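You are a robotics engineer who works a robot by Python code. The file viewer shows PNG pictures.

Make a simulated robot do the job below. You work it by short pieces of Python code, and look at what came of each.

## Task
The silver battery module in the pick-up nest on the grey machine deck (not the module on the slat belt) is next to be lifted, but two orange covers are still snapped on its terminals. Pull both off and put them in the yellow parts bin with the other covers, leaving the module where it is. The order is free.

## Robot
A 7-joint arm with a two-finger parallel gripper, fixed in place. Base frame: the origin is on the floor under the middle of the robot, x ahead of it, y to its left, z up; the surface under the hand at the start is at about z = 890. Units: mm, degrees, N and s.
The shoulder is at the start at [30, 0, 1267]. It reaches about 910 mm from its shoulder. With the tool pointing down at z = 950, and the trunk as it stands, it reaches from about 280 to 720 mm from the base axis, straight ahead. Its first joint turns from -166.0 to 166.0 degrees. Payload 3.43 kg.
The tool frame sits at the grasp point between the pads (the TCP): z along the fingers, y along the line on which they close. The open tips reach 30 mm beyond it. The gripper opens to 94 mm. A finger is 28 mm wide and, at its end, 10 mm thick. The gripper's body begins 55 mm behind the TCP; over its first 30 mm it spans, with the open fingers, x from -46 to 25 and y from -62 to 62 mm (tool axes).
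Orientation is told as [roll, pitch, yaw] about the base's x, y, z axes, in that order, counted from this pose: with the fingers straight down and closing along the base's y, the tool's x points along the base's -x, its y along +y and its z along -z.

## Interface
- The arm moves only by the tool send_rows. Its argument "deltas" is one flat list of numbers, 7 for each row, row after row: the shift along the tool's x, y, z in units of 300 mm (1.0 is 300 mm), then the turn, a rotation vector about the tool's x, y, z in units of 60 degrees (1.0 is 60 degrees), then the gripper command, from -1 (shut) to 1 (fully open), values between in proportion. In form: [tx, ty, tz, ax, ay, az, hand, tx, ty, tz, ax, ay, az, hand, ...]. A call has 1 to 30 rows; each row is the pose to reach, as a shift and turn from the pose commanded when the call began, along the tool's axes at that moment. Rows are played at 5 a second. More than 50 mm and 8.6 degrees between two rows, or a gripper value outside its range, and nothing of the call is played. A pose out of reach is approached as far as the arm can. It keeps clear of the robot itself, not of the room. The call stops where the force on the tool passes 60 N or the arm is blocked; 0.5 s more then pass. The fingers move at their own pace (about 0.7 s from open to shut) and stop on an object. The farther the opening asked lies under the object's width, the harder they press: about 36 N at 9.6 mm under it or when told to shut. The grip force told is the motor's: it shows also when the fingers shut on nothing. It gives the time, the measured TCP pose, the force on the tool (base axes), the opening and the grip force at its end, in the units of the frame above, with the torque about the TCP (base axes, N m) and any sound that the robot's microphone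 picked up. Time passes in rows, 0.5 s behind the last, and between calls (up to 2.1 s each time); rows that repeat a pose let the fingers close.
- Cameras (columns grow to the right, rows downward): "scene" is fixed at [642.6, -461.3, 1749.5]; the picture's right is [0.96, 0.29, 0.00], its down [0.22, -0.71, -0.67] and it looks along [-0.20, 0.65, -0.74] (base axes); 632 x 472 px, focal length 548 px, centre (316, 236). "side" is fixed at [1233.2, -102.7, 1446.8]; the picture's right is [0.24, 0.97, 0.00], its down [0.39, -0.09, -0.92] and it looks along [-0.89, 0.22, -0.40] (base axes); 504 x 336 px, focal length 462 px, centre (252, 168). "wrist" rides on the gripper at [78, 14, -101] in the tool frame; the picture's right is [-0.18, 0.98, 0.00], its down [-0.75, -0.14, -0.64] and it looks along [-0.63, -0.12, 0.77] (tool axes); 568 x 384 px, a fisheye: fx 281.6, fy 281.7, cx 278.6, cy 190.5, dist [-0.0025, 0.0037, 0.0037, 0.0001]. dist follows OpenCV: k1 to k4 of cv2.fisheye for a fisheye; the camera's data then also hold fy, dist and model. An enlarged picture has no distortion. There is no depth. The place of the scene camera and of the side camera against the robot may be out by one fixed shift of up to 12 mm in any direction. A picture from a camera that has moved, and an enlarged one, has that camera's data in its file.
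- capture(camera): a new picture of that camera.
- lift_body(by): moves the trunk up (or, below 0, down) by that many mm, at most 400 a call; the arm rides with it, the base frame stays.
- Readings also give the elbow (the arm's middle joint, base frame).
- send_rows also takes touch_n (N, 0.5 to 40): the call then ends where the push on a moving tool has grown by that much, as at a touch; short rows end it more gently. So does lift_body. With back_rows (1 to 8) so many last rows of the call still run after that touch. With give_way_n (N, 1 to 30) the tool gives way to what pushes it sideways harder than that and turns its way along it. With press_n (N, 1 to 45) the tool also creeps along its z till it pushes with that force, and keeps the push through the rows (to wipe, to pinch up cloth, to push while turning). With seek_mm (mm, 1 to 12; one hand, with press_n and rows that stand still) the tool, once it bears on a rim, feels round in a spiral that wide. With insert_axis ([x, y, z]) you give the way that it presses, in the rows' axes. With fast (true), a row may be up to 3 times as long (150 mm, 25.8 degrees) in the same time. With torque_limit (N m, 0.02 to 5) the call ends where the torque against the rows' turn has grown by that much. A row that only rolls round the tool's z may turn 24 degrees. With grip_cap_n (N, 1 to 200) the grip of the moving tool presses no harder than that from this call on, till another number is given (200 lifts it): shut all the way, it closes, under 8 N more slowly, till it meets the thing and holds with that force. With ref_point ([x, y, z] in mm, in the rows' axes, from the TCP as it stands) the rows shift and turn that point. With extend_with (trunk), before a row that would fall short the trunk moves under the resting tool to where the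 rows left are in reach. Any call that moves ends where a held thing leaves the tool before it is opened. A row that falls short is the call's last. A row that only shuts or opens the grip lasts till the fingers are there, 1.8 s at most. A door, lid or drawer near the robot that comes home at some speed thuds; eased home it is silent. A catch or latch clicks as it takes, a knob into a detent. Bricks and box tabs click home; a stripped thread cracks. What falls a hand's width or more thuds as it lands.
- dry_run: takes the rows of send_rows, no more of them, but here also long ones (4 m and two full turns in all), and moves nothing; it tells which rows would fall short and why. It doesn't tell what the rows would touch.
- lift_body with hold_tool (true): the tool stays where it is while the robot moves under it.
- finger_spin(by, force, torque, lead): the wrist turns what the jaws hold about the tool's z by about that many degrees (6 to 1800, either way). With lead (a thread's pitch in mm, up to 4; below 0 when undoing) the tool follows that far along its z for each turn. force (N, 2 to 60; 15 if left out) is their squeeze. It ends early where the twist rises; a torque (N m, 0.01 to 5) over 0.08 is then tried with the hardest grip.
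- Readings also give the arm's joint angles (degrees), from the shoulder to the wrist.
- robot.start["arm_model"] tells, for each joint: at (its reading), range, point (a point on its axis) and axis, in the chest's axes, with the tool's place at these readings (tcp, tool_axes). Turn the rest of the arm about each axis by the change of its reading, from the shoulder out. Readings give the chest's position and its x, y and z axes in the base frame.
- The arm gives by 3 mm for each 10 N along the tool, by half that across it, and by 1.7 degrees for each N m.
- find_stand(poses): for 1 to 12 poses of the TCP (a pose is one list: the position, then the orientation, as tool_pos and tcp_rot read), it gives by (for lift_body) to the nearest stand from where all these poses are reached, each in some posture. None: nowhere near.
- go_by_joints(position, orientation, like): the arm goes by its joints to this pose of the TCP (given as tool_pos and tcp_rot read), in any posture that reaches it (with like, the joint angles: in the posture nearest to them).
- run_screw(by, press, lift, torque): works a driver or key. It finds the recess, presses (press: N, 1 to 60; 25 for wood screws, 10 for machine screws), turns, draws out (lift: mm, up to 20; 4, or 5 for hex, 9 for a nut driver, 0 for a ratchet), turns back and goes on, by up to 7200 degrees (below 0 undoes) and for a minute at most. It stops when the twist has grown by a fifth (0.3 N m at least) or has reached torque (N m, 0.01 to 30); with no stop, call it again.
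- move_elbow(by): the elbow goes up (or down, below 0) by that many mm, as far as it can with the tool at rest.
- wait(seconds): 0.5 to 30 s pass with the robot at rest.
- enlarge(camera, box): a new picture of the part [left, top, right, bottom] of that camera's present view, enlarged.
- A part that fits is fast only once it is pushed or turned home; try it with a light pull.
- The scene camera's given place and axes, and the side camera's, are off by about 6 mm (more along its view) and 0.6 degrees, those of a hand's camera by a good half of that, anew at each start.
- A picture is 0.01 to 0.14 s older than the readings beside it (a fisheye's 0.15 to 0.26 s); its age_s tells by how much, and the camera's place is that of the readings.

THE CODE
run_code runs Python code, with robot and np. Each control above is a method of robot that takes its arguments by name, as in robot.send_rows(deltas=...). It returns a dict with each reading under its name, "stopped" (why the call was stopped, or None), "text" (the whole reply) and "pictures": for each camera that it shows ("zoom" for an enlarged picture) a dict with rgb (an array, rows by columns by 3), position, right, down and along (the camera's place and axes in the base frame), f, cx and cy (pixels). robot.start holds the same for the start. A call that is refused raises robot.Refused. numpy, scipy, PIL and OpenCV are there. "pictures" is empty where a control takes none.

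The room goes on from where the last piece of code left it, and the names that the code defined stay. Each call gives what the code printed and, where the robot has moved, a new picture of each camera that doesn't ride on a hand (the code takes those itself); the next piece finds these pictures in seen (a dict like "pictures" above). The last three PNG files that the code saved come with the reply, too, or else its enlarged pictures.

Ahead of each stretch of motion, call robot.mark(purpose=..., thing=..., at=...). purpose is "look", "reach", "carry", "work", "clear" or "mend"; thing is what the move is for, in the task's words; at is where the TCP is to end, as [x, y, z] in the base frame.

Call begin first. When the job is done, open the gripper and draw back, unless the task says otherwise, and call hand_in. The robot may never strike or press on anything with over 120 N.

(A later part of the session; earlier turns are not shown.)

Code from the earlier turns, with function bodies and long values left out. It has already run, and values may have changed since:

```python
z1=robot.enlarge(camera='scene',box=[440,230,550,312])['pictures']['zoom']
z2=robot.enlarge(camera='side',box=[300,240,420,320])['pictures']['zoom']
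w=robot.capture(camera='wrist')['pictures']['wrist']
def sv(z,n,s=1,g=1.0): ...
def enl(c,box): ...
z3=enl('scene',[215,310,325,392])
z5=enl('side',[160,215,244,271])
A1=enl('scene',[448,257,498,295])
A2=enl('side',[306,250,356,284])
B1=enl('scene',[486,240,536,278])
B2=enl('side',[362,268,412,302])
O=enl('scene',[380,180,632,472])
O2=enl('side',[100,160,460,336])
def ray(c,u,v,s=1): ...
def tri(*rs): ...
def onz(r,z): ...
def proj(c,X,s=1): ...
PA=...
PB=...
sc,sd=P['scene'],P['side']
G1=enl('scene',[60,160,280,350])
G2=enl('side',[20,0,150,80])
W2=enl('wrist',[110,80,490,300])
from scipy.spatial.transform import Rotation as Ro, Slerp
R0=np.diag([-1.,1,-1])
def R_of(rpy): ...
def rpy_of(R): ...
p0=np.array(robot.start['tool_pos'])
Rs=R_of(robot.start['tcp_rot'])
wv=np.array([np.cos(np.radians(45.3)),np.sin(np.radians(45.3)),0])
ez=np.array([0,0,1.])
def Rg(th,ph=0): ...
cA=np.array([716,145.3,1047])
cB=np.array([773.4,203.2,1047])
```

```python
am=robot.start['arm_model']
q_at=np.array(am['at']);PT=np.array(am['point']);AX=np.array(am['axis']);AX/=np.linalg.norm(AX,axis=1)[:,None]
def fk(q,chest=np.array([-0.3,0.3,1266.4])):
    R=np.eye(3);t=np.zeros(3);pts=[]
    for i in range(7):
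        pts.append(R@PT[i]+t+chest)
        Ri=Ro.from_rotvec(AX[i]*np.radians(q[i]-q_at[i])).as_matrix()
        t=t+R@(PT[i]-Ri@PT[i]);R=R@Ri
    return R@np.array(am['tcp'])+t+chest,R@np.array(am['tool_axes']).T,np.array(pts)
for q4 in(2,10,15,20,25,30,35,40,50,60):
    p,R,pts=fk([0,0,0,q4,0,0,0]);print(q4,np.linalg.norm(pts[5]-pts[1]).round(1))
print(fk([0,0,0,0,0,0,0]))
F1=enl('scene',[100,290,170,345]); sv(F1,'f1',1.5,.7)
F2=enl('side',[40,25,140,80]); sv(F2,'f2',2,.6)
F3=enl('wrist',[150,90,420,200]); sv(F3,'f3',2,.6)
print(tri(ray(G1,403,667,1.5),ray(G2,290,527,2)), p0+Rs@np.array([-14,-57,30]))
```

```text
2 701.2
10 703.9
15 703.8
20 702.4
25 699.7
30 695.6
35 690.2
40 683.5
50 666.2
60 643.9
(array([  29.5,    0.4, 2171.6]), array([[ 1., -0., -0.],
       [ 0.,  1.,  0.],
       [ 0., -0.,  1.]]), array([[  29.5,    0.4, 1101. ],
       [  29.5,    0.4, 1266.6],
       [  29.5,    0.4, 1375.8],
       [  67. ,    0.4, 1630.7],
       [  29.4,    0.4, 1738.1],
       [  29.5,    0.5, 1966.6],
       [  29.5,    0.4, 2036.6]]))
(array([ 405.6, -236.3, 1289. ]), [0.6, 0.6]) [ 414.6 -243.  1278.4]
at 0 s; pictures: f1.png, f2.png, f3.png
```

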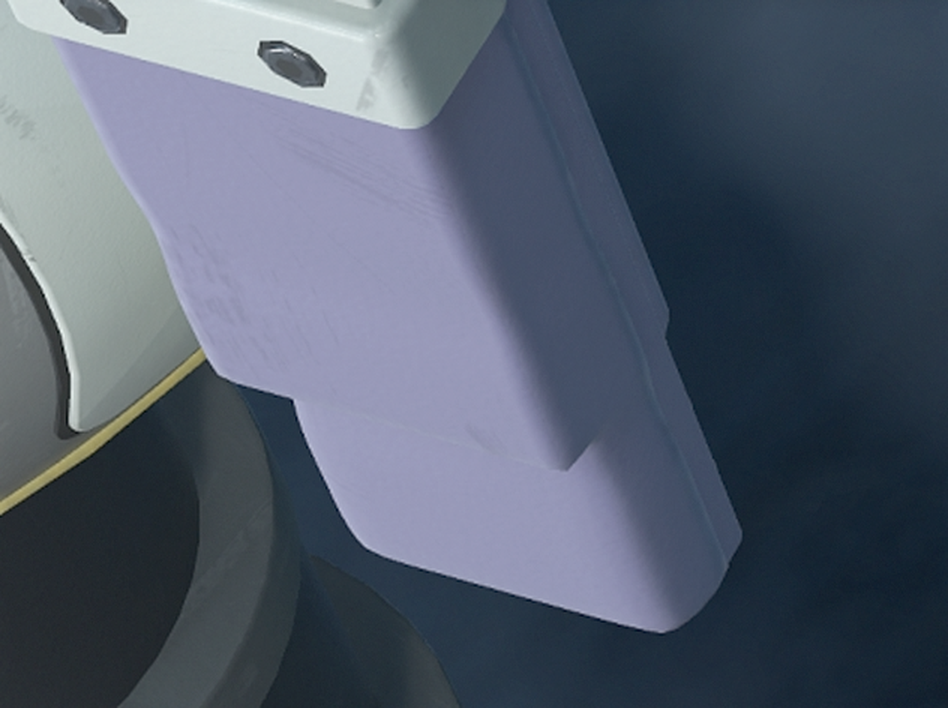

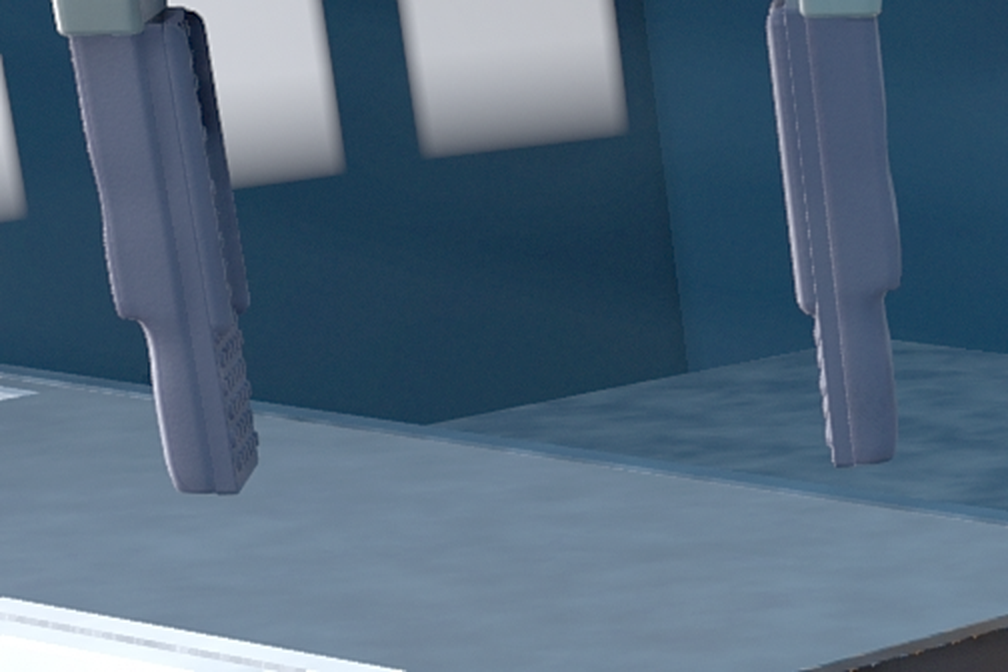

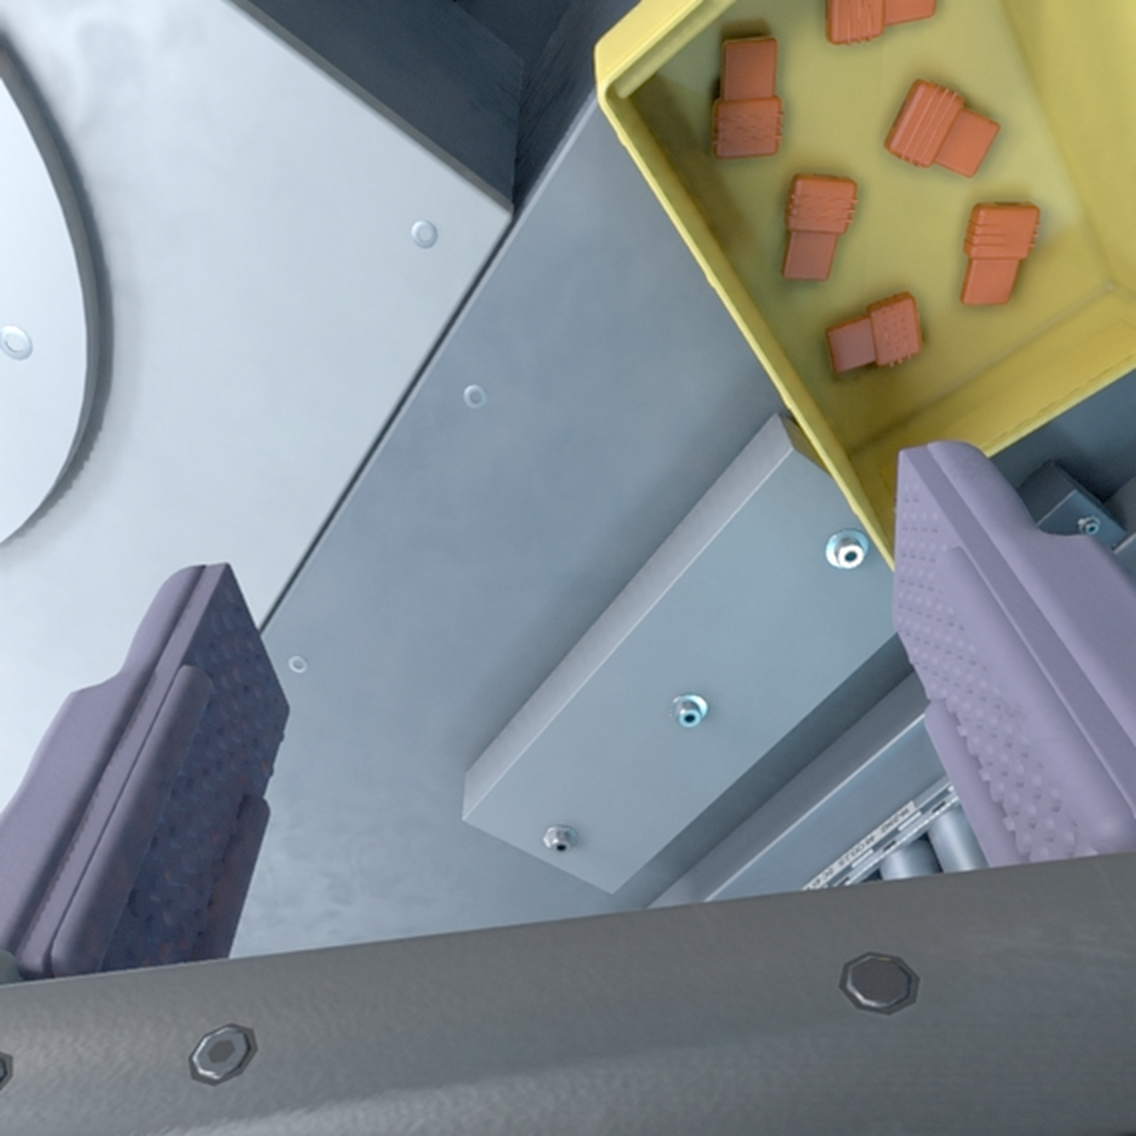

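```python
T1=enl('wrist',[355,22,405,88]); sv(T1,'t1',1.8,.7)
T2=enl('wrist',[250,95,380,235]); sv(T2,'t2',1.8,.6)
T3=enl('scene',[310,355,450,472]); sv(T3,'t3',1.6,.7)
```

```text
at 0 s; pictures: t1.png, t2.png, t3.png
```

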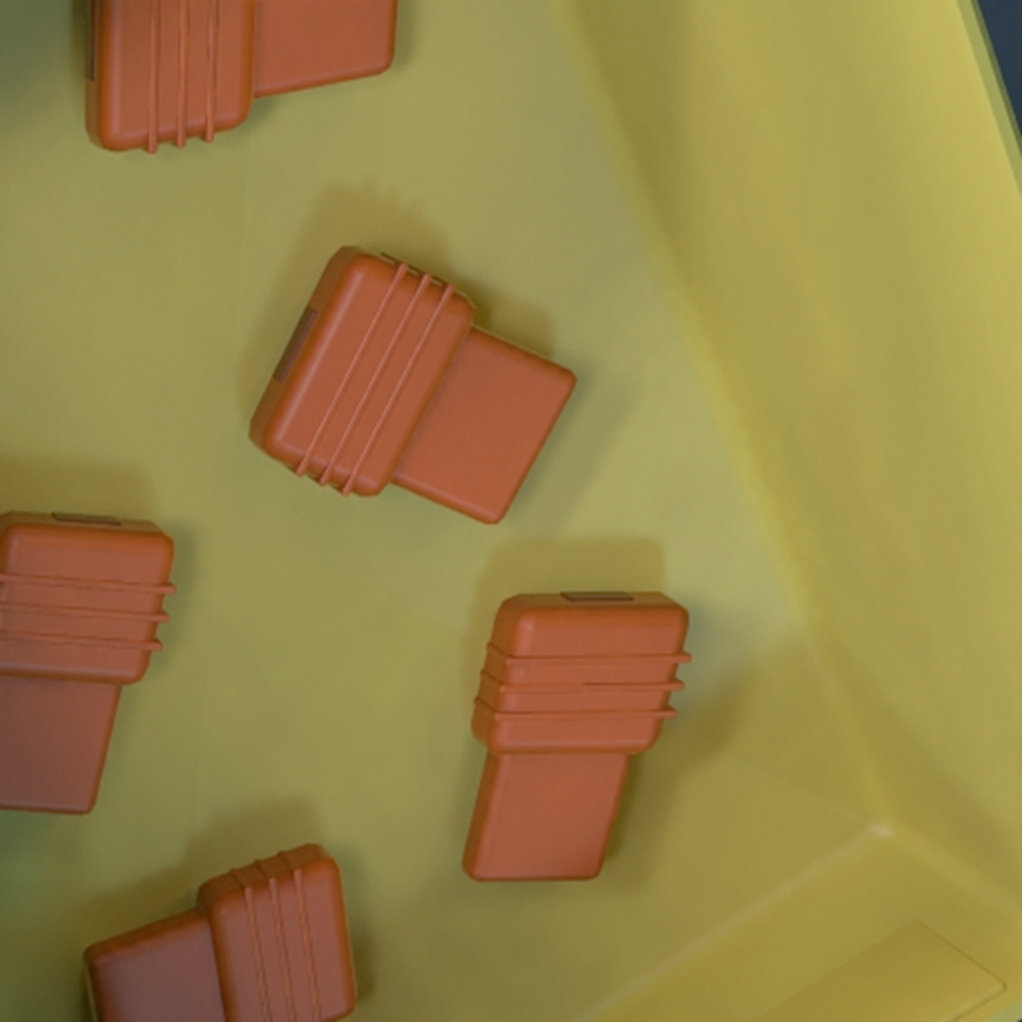

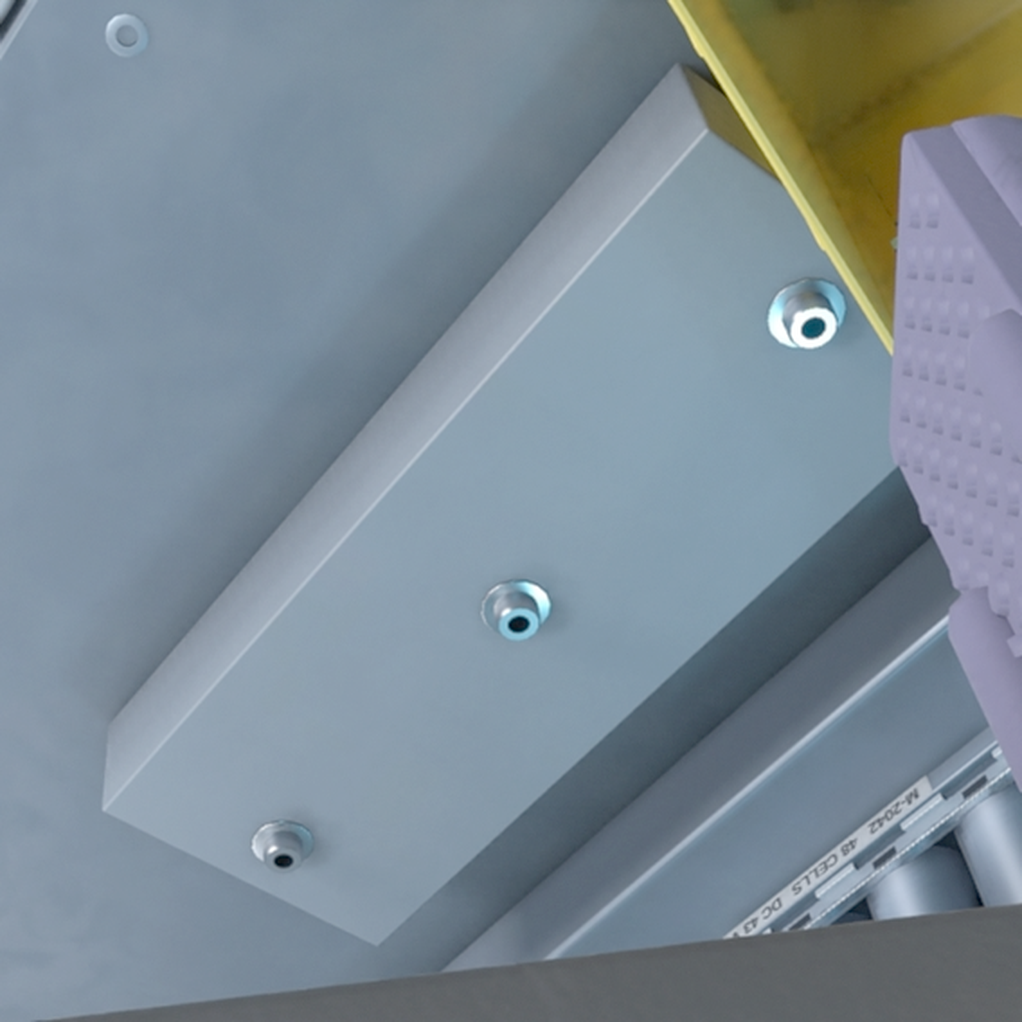

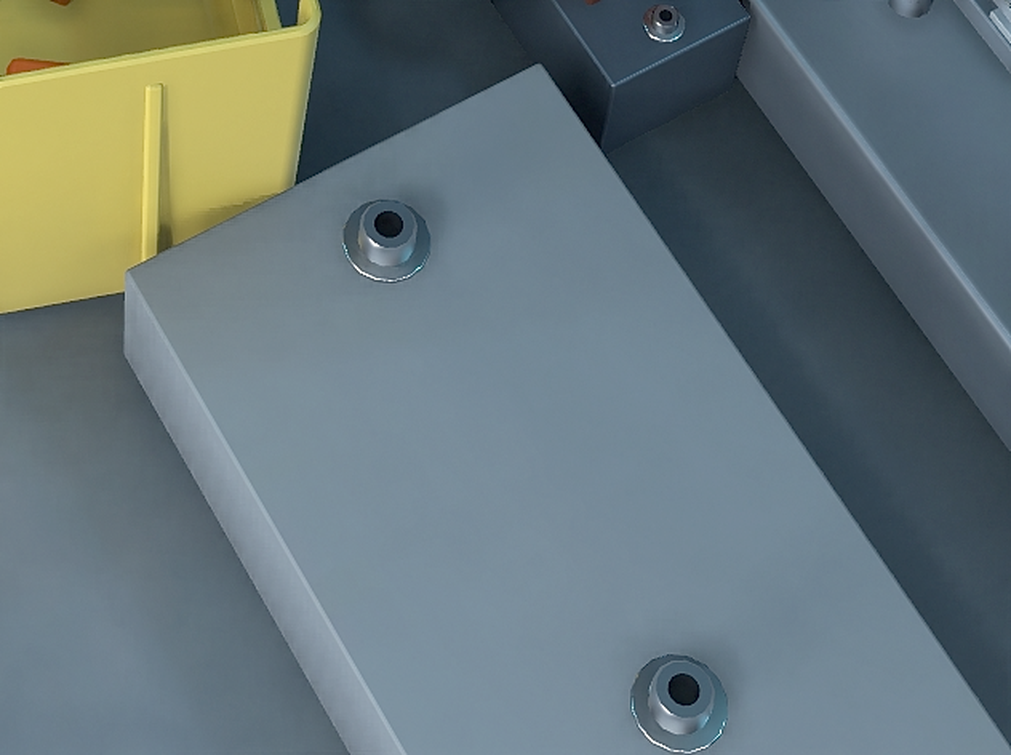

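```python
T4=enl('side',[70,250,230,336]); sv(T4,'t4',2,.7)
T5=enl('wrist',[405,110,530,215]); sv(T5,'t5',1.8,.5)
T6=enl('scene',[175,240,215,270]); sv(T6,'t6',1,.7)
```

```text
at 0 s; pictures: t4.png, t5.png, t6.png
```

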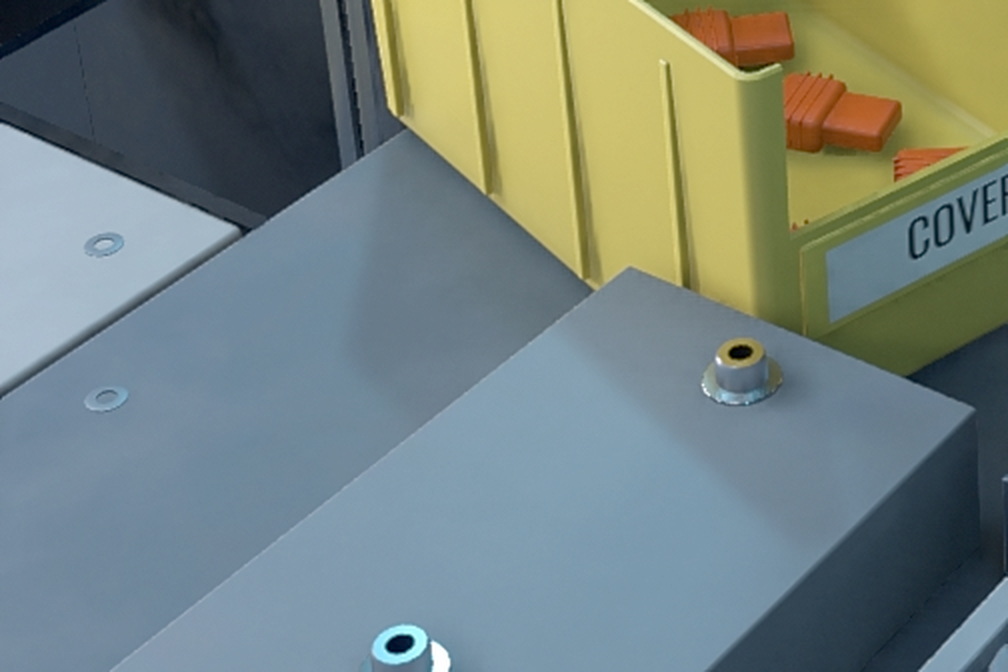

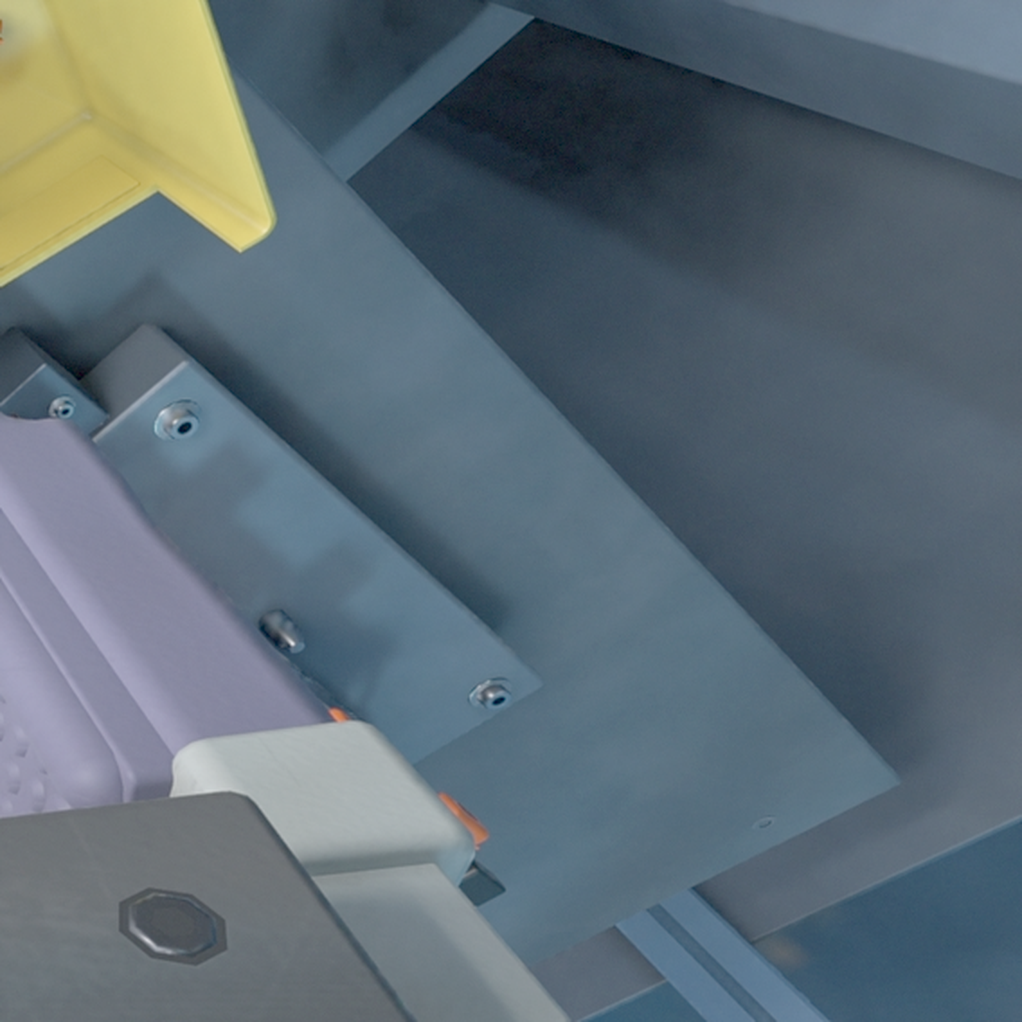

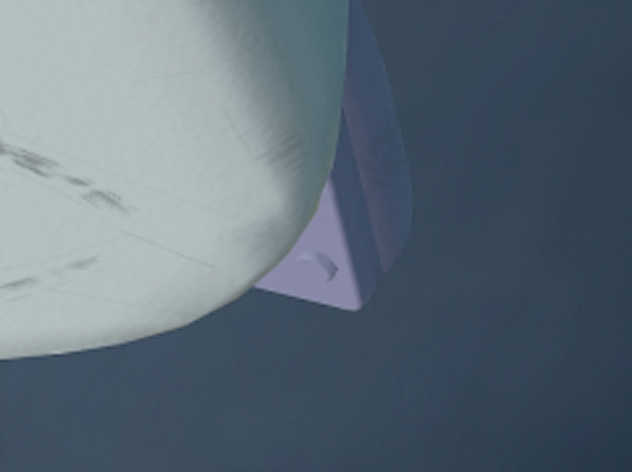

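```python
from scipy.optimize import least_squares
OBS=[]  # (point name, cam name, stop index, picture, u, v, scale)
def ob(n,cam,c,u,v,s,k=0): OBS.append((n,cam,k,c,u/s,v/s))
for k,(a,b) in PA.items(): ob('A'+k,'scene',A1,*a,1.5);ob('A'+k,'side',A2,*b,2)
for k,(a,b) in PB.items(): ob('B'+k,'scene',B1,*a,1.5);ob('B'+k,'side',B2,*b,2)
ob('b1','scene',T3,389,223,1.6);ob('b1','side',T4,741,352,2);ob('b1','wrist',T2,813,327,1.8)
ob('b2','scene',T3,684,689,1.6);ob('b2','side',T4,400,643,2);ob('b2','wrist',T2,519,624,1.8)
ob('c1','scene',T3,128,272,1.6);ob('c1','side',T4,631,267,2);ob('c1','wrist',T2,709,129,1.8)
ob('c2','scene',T3,541,64,1.6);ob('c2','side',T4,975,410,2)
ob('wa','side',T4,106,399,2);ob('wa','wrist',T2,126,35,1.8)
ob('wb','side',T4,104,244,2);ob('wb','wrist',F3,424,234,2)
ob('nb','scene',O,460,380,1.8);ob('nb','wrist',T5,184,426,1.8)
ob('dc','scene',O,1004,29,1.8);ob('dc','wrist',T5,902,783,1.8)
ob('dw','scene',O,1035,88,1.8);ob('dw','wrist',T5,765,822,1.8)
ob('m2a','scene',z3,389,318,1.5);ob('m2a','wrist',T1,428,276,1.8)
ob('m2b','scene',z3,481,408,1.5);ob('m2b','wrist',T1,322,485,1.8);ob('m2b','side',z5,361,231,1.5)
ob('r2a','scene',z3,758,219,1.5);ob('r2a','wrist',T1,684,686,1.8)
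ob('r2b','scene',z3,693,325,1.5);ob('r2b','wrist',T1,499,690,1.8)
# fingertip inner corners: name F<stop>:<sx>:<sy>
ob('F:1:-1','wrist',F3,228,564,2);ob('F:-1:-1','wrist',F3,289,710,2);ob('F:1:1','wrist',T2,903,135,1.8);ob('F:-1:1','wrist',T2,891,450,1.8)
ob('F:-1:-1','side',F2,238,493,2);ob('F:1:-1','side',F2,258,458,2);ob('F:-1:1','side',F2,835,467,2)
ob('F:-1:-1','scene',F1,743,540,1.5);ob('F:-1:1','scene',T6,360,311,1)
def toolpose_from_cam(c,nomR,nomp): pass
STOPS={0:dict(p=p0,R=Rs,gap=94.0)}
def solve(verbose=True):
    names=sorted({o[0] for o in OBS if not o[0].startswith('F:')})
    X0=[tri(*[ray(o[3],o[4],o[5]) for o in OBS if o[0]==n])[0] for n in names]
    ks=sorted(STOPS);ns=len(ks)
    def unpack(x):
        d=dict(shift=x[0:3],scene=x[3:9],side=x[9:15],wrist=x[15:21],fw=x[21],fg=x[22],fz=x[23])
        d['st']={k:x[24+6*i:30+6*i] for i,k in enumerate(ks)}
        d['X']=dict(zip(names,x[24+6*ns:].reshape(-1,3)));return d
    def res(x,rep=False):
        d=unpack(x);r=[]
        r+=list(d['shift']/6)
        for c in('scene','side'): r+=list(d[c][:3]/4)+list(d[c][3:]/0.4)
        r+=list(d['wrist'][:3]/2.5)+list(d['wrist'][3:]/0.25)
        r+=[(d['fw']-12)/2,d['fg']/0.7,(d['fz']-30)/0.7]
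        for k in ks: r+=list(d['st'][k][:3]/0.7)+list(d['st'][k][3:]/0.1)
        for n,cam,k,c,u,v in OBS:
            cc=fix(c,cam,d,k)
            if n.startswith('F:'):
                _,sx,sy=n.split(':');S=STOPS[k];e=d['st'][k]
                X=S['p']+e[:3]+Ro.from_rotvec(e[3:],degrees=True).as_matrix()@S['R']@np.array([int(sx)*d['fw'],int(sy)*(S['gap']/2+d['fg']),d['fz']]);sg=0.4
            else: X=d['X'][n];sg=0.25
            dist=(X-cc['position'])@cc['along']
            e=(proj(cc,X)-[u,v])/cc['f']*dist
            if rep and np.linalg.norm(e)>0.5: print(n,cam,k,e)
            r+=list(e/sg)
        return np.array(r)
    x0=np.r_[np.zeros(21),12,0,30,np.zeros(6*ns),np.ravel(X0)]
    s=least_squares(res,x0,loss='soft_l1',f_scale=2)
    d=unpack(s.x)
    if verbose:
        res(s.x,True);print('cost',s.cost,{k:np.round(v,2).tolist() for k,v in d.items() if k not in('X','st')},d['st'])
        C=np.linalg.inv(s.jac.T@s.jac);sd_=np.sqrt(np.diag(C))[24+6*ns:].reshape(-1,3);print('sigma',sd_[names.index('Ar2L')])
    return d
# nominal wrist camera in tool frame
CAMR=Rs.T@np.array([w['right'],w['down'],w['along']]).T
CAMP=np.array([78.,14,-101])
def fix(c,cam,d,k=0):
    cc=dict(c);e=d[cam];dR=Ro.from_rotvec(e[3:],degrees=True).as_matrix()
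    if cam=='wrist':
        S=STOPS[k];s=d['st'].get(k,np.zeros(6));R=Ro.from_rotvec(s[3:],degrees=True).as_matrix()@S['R']
        cc['position']=S['p']+s[:3]+R@(CAMP+e[:3]);M=R@dR@CAMR
    else:
        cc['position']=c['position']+d['shift']+e[:3];M=dR@np.array([c['right'],c['down'],c['along']]).T
    cc['right'],cc['down'],cc['along']=M.T
    return cc
print('cam in tool',Rs.T@(w['position']-p0), 'fk',fk(robot.start['joint angles'])[0], 'from cam',w['position']-Rs@CAMP)
STOPS[0]['p']=(p0+fk(robot.start['joint angles'])[0]+w['position']-Rs@CAMP)/3
D=solve()
for n in D['X']: print(n,D['X'][n])
```

```text
cam in tool [  77.2   16.  -100. ] fk [ 400.3 -184.  1308.5] from cam [ 401.5 -183.9 1307.3]
nb scene 0 [ 0.2 -0.6]
m2b scene 0 [-0.5 -1.3]
m2b wrist 0 [0.4 0.3]
m2b side 0 [-11.5   8. ]
F:-1:1 scene 0 [-0.1  0.6]
cost 190.30534161160483 {'shift': [0.14, -3.76, -9.78], 'scene': [7.59, 0.77, -3.88, -0.2, 0.2, -0.22], 'side': [-7.43, -2.47, 0.12, -0.09, -0.25, 0.04], 'wrist': [1.67, -3.85, -2.31, 0.16, -0.18, -0.23], 'fw': 13.64, 'fg': 0.42, 'fz': 30.06} {0: array([-0. ,  0. ,  0.1,  0. , -0. ,  0. ])}
sigma [2.6 2.4 2.4]
Ar1L [ 709.6  124.1 1048.8]
Ar1R [ 729.4  144.1 1048.9]
Ar2L [ 712.3  121.4 1048.8]
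Ar2R [ 732.2  141.3 1049. ]
Ar3L [ 715.1  118.6 1048.8]
Ar3R [ 735.   138.5 1049. ]
At1 [ 741.3  104.3 1041.9]
At2 [ 749.3  112.3 1042.1]
At3 [ 753.6  108.  1042.2]
At4 [ 745.7   99.9 1042.1]
Br1L [ 766.   180.4 1049.2]
Br1R [ 786.   200.4 1049.2]
Br2L [ 768.9  177.6 1049.2]
Br2R [ 788.8  197.6 1049.2]
Br3L [ 771.8  174.7 1049.2]
Br3R [ 791.6  194.8 1049.2]
Bt1 [ 797.9  160.3 1042.4]
Bt2 [ 805.9  168.5 1042.4]
Bt3 [ 810.3  164.2 1042.5]
Bt4 [ 802.3  156.1 1042.5]
b1 [600.6 -67.7 949.6]
b2 [ 687.9 -155.4  950.2]
c1 [543.2 -92.6 939.6]
c2 [626.2 -10.1 940. ]
dc [962.5 569.7 897.9]
dw [982.6 509.3 898.3]
m2a [413.1 -23.8 916.2]
m2b [437.2 -37.8 918.9]
nb [626.9 100.2 941.9]
r2a [476.1  19.4 915.4]
r2b [471.4  -8.8 916.7]
wa [ 508.8 -241.3  894.6]
wb [ 431.7 -248.   894.4]
at 0 s; pictures: none, as the robot has not moved
```

```python
OBS[:]=[(('m2a',)+o[1:]) if (o[0]=='m2b' and o[1]=='side') else o for o in OBS]
D=solve()
for n in D['X']:
    if n[0] not in 'AB' or n[1:3]=='r2': print(n,D['X'][n])
def frame(D):
    X=D['X'];a=(X['Ar2L']+X['Ar2R'])/2;b=(X['Br2L']+X['Br2R'])/2
    w_=b-a;w_[2]=0;w_/=np.linalg.norm(w_);return a,b,w_,np.array([w_[1],-w_[0],0])
tA,tB,wv,uv=frame(D);print(tA,tB,np.degrees(np.arctan2(wv[1],wv[0])),np.linalg.norm(tB-tA),np.linalg.norm(D['X']['Ar2L']-D['X']['Ar2R']))
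a1=fix(A1,'scene',D);a2=fix(A2,'side',D);b1=fix(B1,'scene',D);b2=fix(B2,'side',D)
M=np.array([uv,wv,ez])
def loc(X): return M@(X-tA)
def uz(r1,r2):
    # line along w seen in two cameras -> (u,z)
    (p,d),(q,e)=r1,r2;p=loc(p)[[0,2]];q=loc(q)[[0,2]];d=(M@d)[[0,2]];e=(M@e)[[0,2]]
    t=np.linalg.solve(np.c_[d,-e],q-p);return p+d*t[0]
print('plate outer',uz(ray(a1,100,530,1.5),ray(a2,120,277,2)),uz(ray(a1,948,130,1.5),ray(a2,1000,572,2)))
print('plate inner',uz(ray(a1,305,632,1.5),ray(a2,115,432,2)))
print('busbar outer',uz(ray(a1,385,699,1.5),ray(a2,10,421,2)))
def onw(r,wval):
    p,d=r;p=loc(p);d=M@d;return p+d*(wval-p[1])/d[1]
for n,pt in dict(ribbot1=(221,364),ribbot3=(280,427),headbot_in=(325,474),headbot_out=(181,312),tonguebot=(505,613),tonguetop=(515,567)).items(): print(n,onw(ray(a1,*pt,1.5),-14 if 'rib' in n else -13 if 'head' in n else -9.5))
for n,pt in dict(ribbot1=(741,371),ribbot3=(701,427),headbot_in=(655,476),headout=(767,230),headoutb=(762,330)).items(): print(n,onw(ray(a2,*pt,2),14 if 'rib' in n else 13))
print('blockB corner',loc(tri(ray(b1,843,255,1.5),ray(fix(z2,'side',D),482,240))[0]))
print('blockA corner',loc(tri(ray(a1,55,497,1.5),ray(a2,42,152,2))[0]))
print('cell',loc(tri(ray(fix(z1,'scene',D),342,269),ray(fix(z2,'side',D),220,191))[0]),loc(tri(ray(fix(z1,'scene',D),112,379),ray(fix(O2,'side',D),556,477,2))[0]))
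```

```text
nb scene 0 [ 0.2 -0.7]
nb wrist 0 [-0.5 -0.2]
cost 20.606533988908467 {'shift': [1.84, -3.51, -10.36], 'scene': [1.87, 1.27, -2.44, -0.26, -0.2, -0.25], 'side': [-1.02, -2.93, -1.16, 0.04, -0.0, 0.0], 'wrist': [1.45, -3.95, -2.32, 0.1, -0.11, -0.3], 'fw': 13.56, 'fg': 0.54, 'fz': 30.06} {0: array([-0. ,  0. ,  0.1,  0. , -0. ,  0. ])}
sigma [2.3 2.2 2.2]
Ar2L [ 713.8  124.7 1045.7]
Ar2R [ 733.8  144.8 1045.8]
Br2L [ 770.8  181.6 1045.9]
Br2R [ 790.8  201.8 1045.9]
b1 [601.9 -66.1 946.7]
b2 [ 689.7 -154.3  947. ]
c1 [544.2 -91.3 936.8]
c2 [627.8  -8.2 937.2]
dc [967.7 578.9 892.3]
dw [988.  517.8 892.8]
m2a [413.7 -21.2 909.6]
m2b [438.2 -35.3 910.4]
nb [628.6 103.2 937.9]
r2a [477.1  22.1 909.7]
r2b [472.3  -6.3 911.2]
wa [ 509.3 -240.8  891.8]
wb [ 431.8 -247.5  891.9]
[ 723.8  134.8 1045.8] [ 780.8  191.7 1045.9] 44.93023181447253 80.57159515980413 28.36993294786911
plate outer [  3.9 -14.9] [  3.8 -14.7]
plate inner [ 20.5 -15.6]
busbar outer [33.1 -7.9]
ribbot1 [ -3.4 -14.  -10.6]
ribbot3 [  4.7 -14.  -10.3]
headbot_in [  9.9 -13.  -11.5]
headbot_out [-10.  -13.  -11.4]
tonguebot [ 29.5  -9.5 -10.5]
tonguetop [28.8 -9.5 -4.7]
ribbot1 [ -4.6  14.  -11.4]
ribbot3 [  3.2  14.  -11.4]
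headbot_in [  9.4  13.  -12.2]
headout [-10.5  13.   -3. ]
headoutb [-11.7  13.  -12.5]
blockB corner [ 16.  118.3  -4.3]
blockA corner [  3.7 -38.3  -6.4]
cell [29.3 40.4 -7.3] [ 29.4 -40.4  -6.8]
at 0 s; pictures: none, as the robot has not moved
```

```python
YAW=np.degrees(np.arctan2(wv[1],wv[0]))-90
def Rg(th,psi=0,yaw=None):
    return Ro.from_euler('ZYX',[YAW if yaw is None else yaw,-th,psi],degrees=True).as_matrix()@R0
def gcmd(gap): return float(np.clip(gap/47-1,-1,1))
CMD=dict(p=STOPS[0]['p'].copy(),R=R_of([0,0,0]),g=1.0)
def rows_of(poses):
    out=[]
    for p,R,g in poses:
        out+=list(CMD['R'].T@(p-CMD['p'])/300)+list(Ro.from_matrix(CMD['R'].T@R).as_rotvec(degrees=True)/60)+[g]
    return [float(x) for x in out]
def grasp(t,th,tu,tz,psi=0):
    R=Rg(th,psi);return t+uv*tu+ez*tz-30*R[:,2],R
for n,t,th,tu,tz,psi in (('A',tA,30,4,-11,0),('A',tA,20,3,-11,0),('B',tB,45,5,-9,0),('B',tB,50,5,-8,0),('B',tB,55,5,-7,0),('B',tB,60,5,-7,0),('B',tB,65,5,-7,0),('B',tB,70,5,-7,0),('B',tB,60,5,-7,2),('B',tB,50,5,-8,3),('B',tB,45,5,-9,5)):
    p,R=grasp(t,th,tu,tz,psi);p=p+[0,0,100]
    r=robot.dry_run(deltas=rows_of([(p,R,0)]))
    print(n,th,psi,p,np.linalg.norm(p-205*R[:,2]-[29.5,0.4,1266.6]).round(1),r['text'])
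```

```text
A 30 0 [ 716.   142.6 1160.7] 654.5 every row is in reach
A 20 0 [ 718.6  139.9 1163. ] 672.9 every row is in reach
B 45 0 [ 769.4  203.1 1158.1] 707.8 would fall short: row 1 (row 1: the arm is stretched; short by 3.0 mm and 0.0 degrees; no clear posture reaches the last pose from here; it does with the tool turned by [15.0, -15.0, 21.0] degrees about the base axes; with extend_with the robot looks for a place from which the rows are in reach)
B 50 0 [ 768.1  204.4 1157.2] 702.7 every row is in reach
B 55 0 [ 767.   205.5 1156.1] 698.6 every row is in reach
B 60 0 [ 766.   206.5 1153.9] 695.5 every row is in reach
B 65 0 [ 765.1  207.4 1151.6] 693.3 every row is in reach
B 70 0 [ 764.4  208.1 1149.2] 692.3 every row is in reach
B 60 2 [ 765.3  205.8 1153.9] 687.6 every row is in reach
B 50 3 [ 767.   203.3 1157.2] 691.2 every row is in reach
B 45 5 [ 767.6  201.2 1158. ] 688.7 every row is in reach
at 0 s; pictures: scene, side
```

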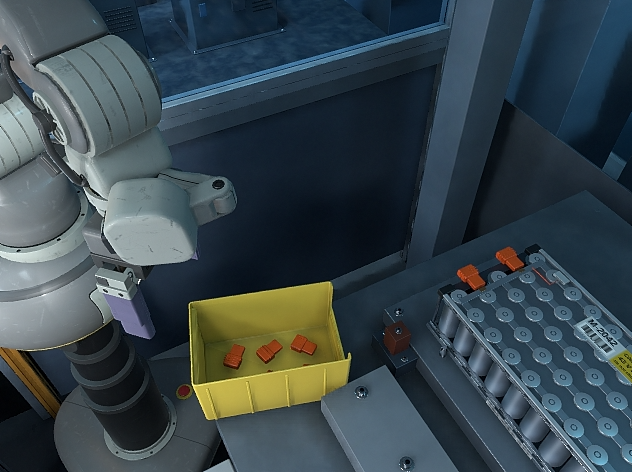

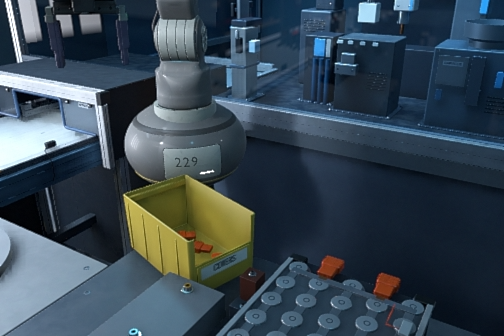

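```python
def show(r):
    print({k:r[k] for k in r if k not in('text','pictures','chest axes')})
def path(way,R1,g1=None,step=38,astep=6.5,rspan=(0,1),gspan=(0,0.8),nmin=2):
    """smooth path through Bezier control points 'way' (last = end), eased in time"""
    pts=np.array([CMD['p']]+list(way));n=len(pts)-1
    from math import comb
    t=np.linspace(0,1,400);B=sum(comb(n,i)*(t**i*(1-t)**(n-i))[:,None]*pts[i] for i in range(n+1))
    s=np.r_[0,np.cumsum(np.linalg.norm(np.diff(B,axis=0),axis=1))];L=s[-1]
    ang=np.degrees(Ro.from_matrix(CMD['R'].T@R1).magnitude())
    N=int(max(nmin,np.ceil(1.3*L/step),np.ceil(1.3*ang/astep/(rspan[1]-rspan[0]))))
    sl=Slerp([0,1],Ro.from_matrix([CMD['R'],R1]));g1=CMD['g'] if g1 is None else g1
    out=[];a=0.23
    for i in range(1,N+1):
        x=i/N
        f=(x*x/(2*a) if x<a else (1-a)-(1-x)**2/(2*a) if x>1-a else x-a/2)/(1-a)
        p=np.array([np.interp(f*L,s,B[:,j]) for j in range(3)])
        fr=np.clip((f-rspan[0])/(rspan[1]-rspan[0]),0,1);fg=np.clip((f-gspan[0])/(gspan[1]-gspan[0]),0,1)
        out.append((p,sl(fr).as_matrix(),CMD['g']+(g1-CMD['g'])*fg))
    return out
def play(poses,**kw):
    r=robot.send_rows(deltas=rows_of(poses),**kw)
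    if r['stopped'] is None: CMD.update(p=poses[-1][0].copy(),R=poses[-1][1].copy(),g=poses[-1][2])
    else: CMD.update(p=np.array(r['tool_pos']),R=R_of(r['tcp_rot']),g=poses[-1][2])
    print(r['text']);print('cmd',CMD['p'],rpy_of(CMD['R']),'fk',fk(r['joint angles'],np.array(r['chest position']))[0]);return r
pA,RA=grasp(tA,30,4,-11);pre=pA-48*RA[:,2]
robot.mark(purpose='reach',thing='near orange cover on the module terminal',at=[float(x) for x in pA])
r=robot.lift_body(by=-90);print(r['text'])
CMD['p']=CMD['p']+[0,0,-90]
ps=path([pre-70*RA[:,2]+[-40,-60,0],pre],RA,gcmd(44),rspan=(0,0.9))
d=robot.dry_run(deltas=rows_of(ps));print(len(ps),d['text'])
if r['stopped'] is None and 'every row' in d['text']:
    r=play(ps)
    w1=robot.capture(camera='wrist')['pictures']['wrist'];sv(w1,'w1',2,.7)
```

```text
time: 1.6
tool_pos: [400.2, -184.2, 1218.2]
tcp_rot: [-0.1, 0.1, 0.1]
force: [0.3, 0.5, -0.3]
wrist_torque: [-0.02, 0.02, -0.02]
finger_gap: 94.0
finger_force: 0.0
joint angles: [19.3, 9.0, -7.9, 105.9, 1.3, 65.3, -27.8]
elbow: [115.5, -33.5, 1532.0]
trunk travel left (down, up): [-186.0, 404.0]
chest position: [-0.6, 0.5, 1176.9]
chest axes: [[1.0, 0.0, -0.0001], [0.0, 1.0, 0.0001], [0.0001, -0.0001, 1.0]]
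17 every row is in reach
time: 5.4
tool_pos: [698.0, 160.9, 1102.8]
tcp_rot: [-0.2, -29.9, -44.9]
force: [-0.2, 0.4, -0.5]
wrist_torque: [-0.02, 0.01, -0.02]
finger_gap: 45.3
finger_force: 0.0
joint angles: [-27.1, 53.5, -12.3, 58.0, -20.4, 58.2, 75.0]
elbow: [315.1, 135.7, 1364.8]
joints allow a turn about the tool's z of: [120.0, -260.0]
trunk travel left (down, up): [-186.0, 404.0]
chest position: [-0.4, 0.7, 1176.9]
chest axes: [[1.0, 0.0, -0.0003], [0.0, 1.0, -0.0001], [0.0003, 0.0001, 1.0]]
cmd [ 699.   159.5 1102.3] [ -0.  -30.  -45.1] fk [ 697.5  161.  1103. ]
at 5 s; pictures: scene, side, w1.png
```

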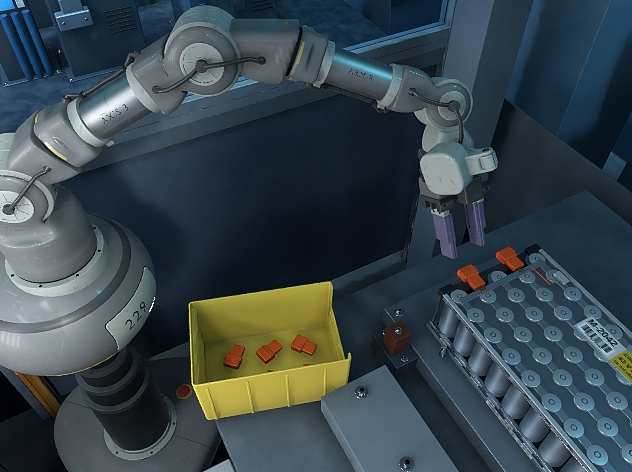

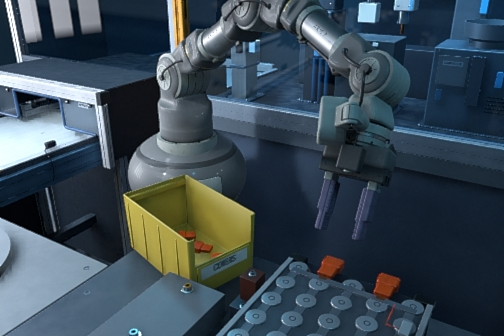

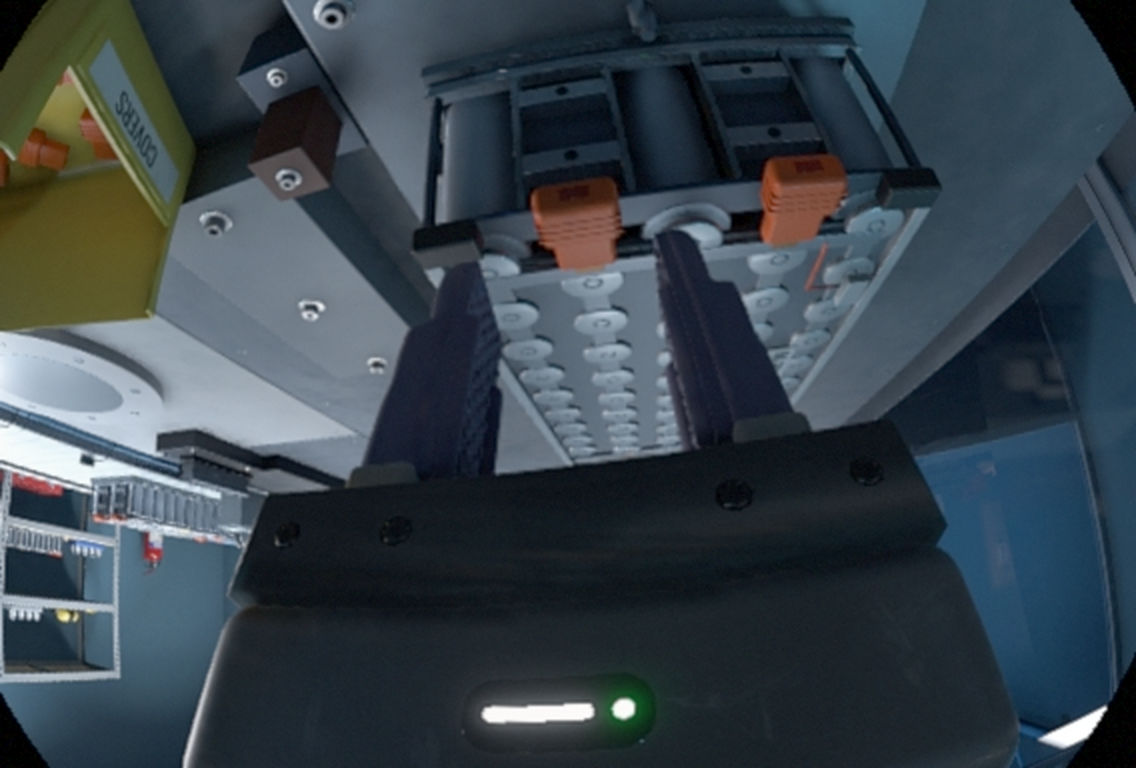

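```python
r1=r
U1=enl('wrist',[222,75,350,190]); sv(U1,'u1',2,.55)
U2=enl('wrist',[370,65,440,135]); sv(U2,'u2',1.6,.6)
U3=enl('scene',[425,215,515,282]); sv(U3,'u3',1.6,.6)
```

```text
at 5 s; pictures: u1.png, u2.png, u3.png
```

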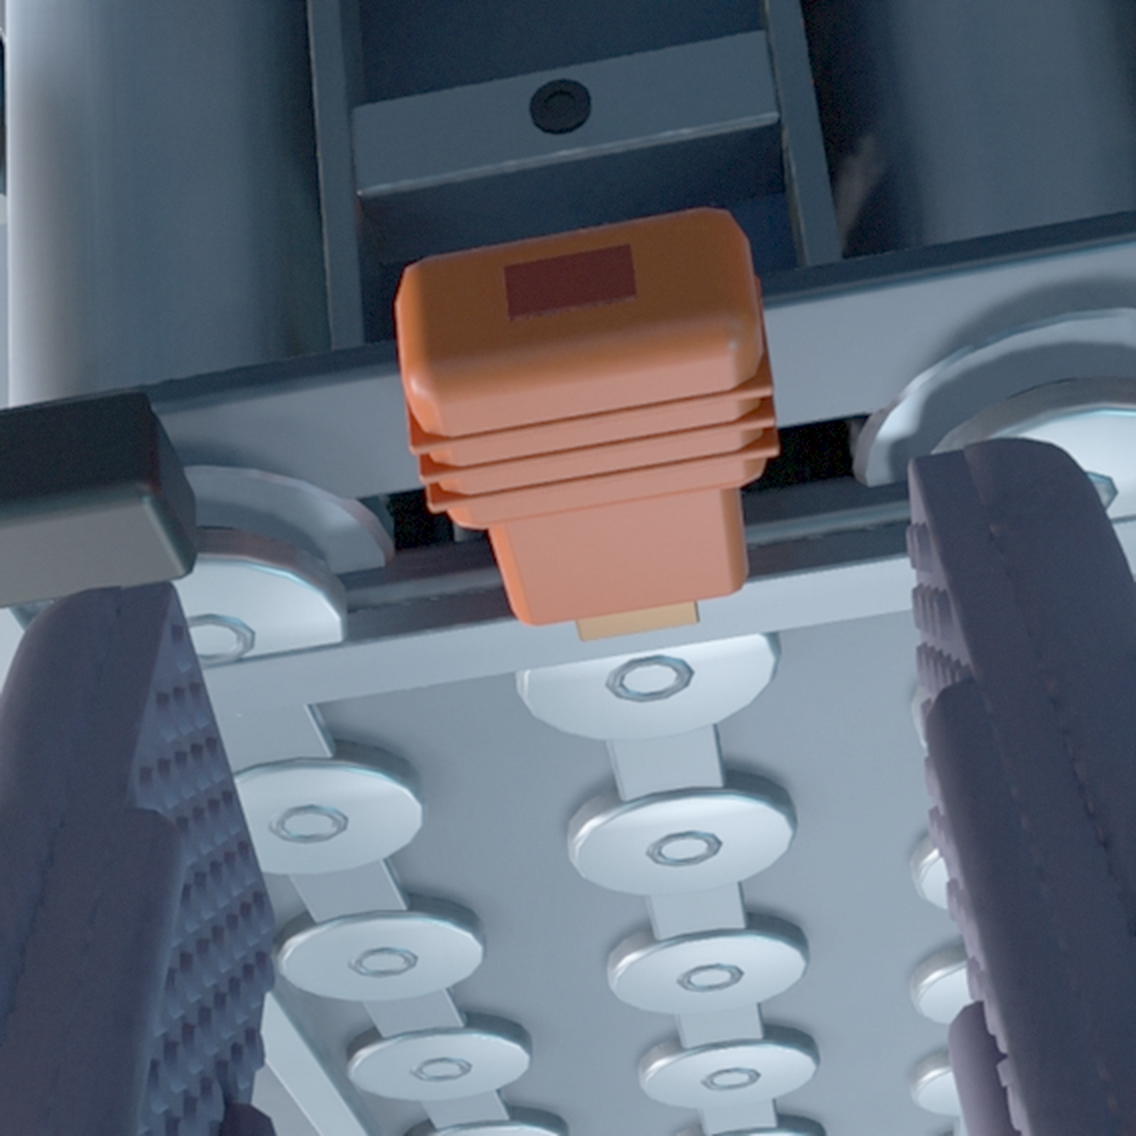

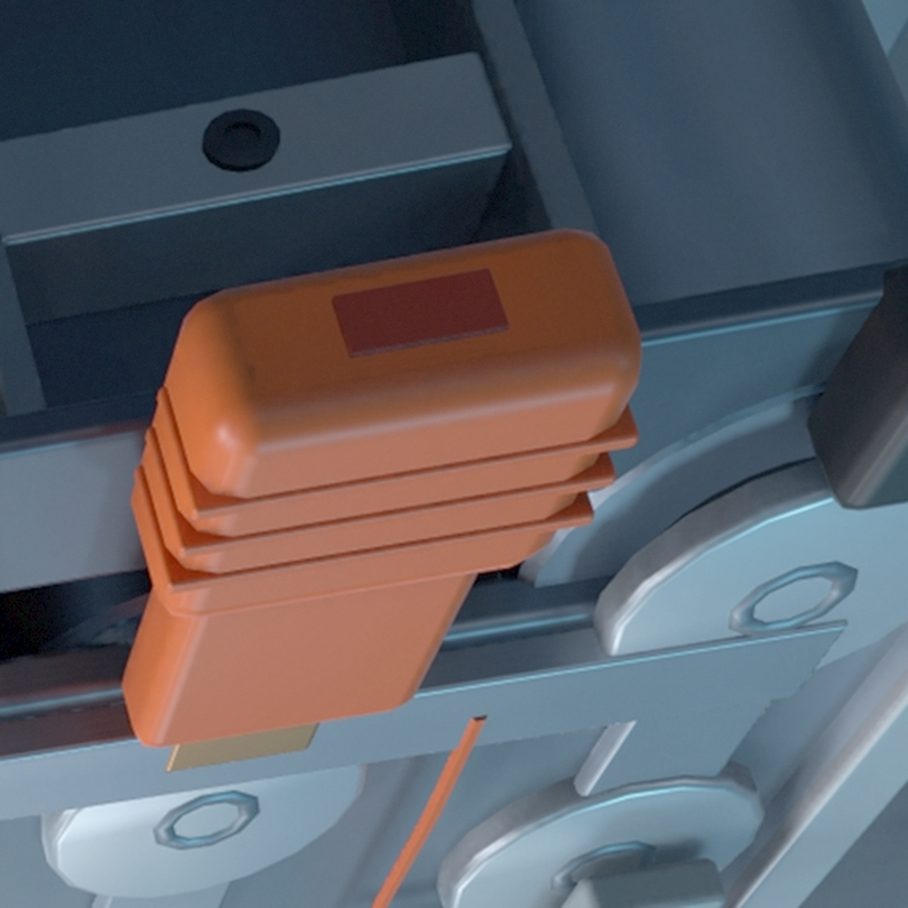

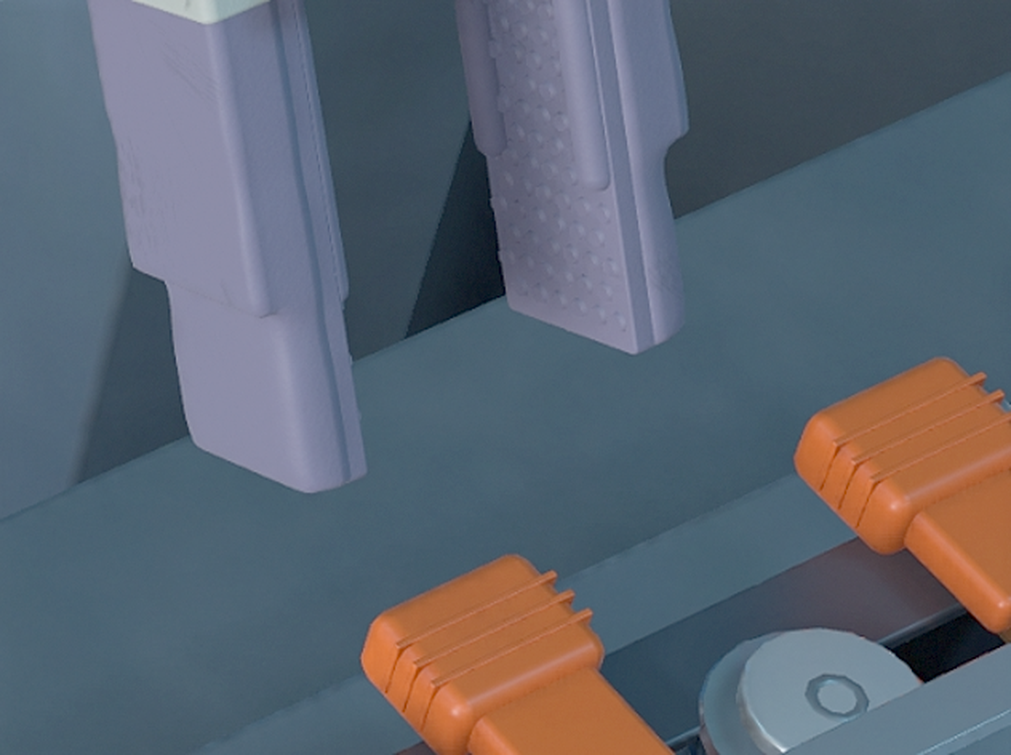

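```python
U4=enl('side',[300,200,380,253]); sv(U4,'u4',2,.55)
U5=enl('wrist',[255,78,322,145]); sv(U5,'u5',1.6,.6)
U6=enl('wrist',[90,0,200,200]); sv(U6,'u6',1.8,.6)
```

```text
at 5 s; pictures: u4.png, u5.png, u6.png
```

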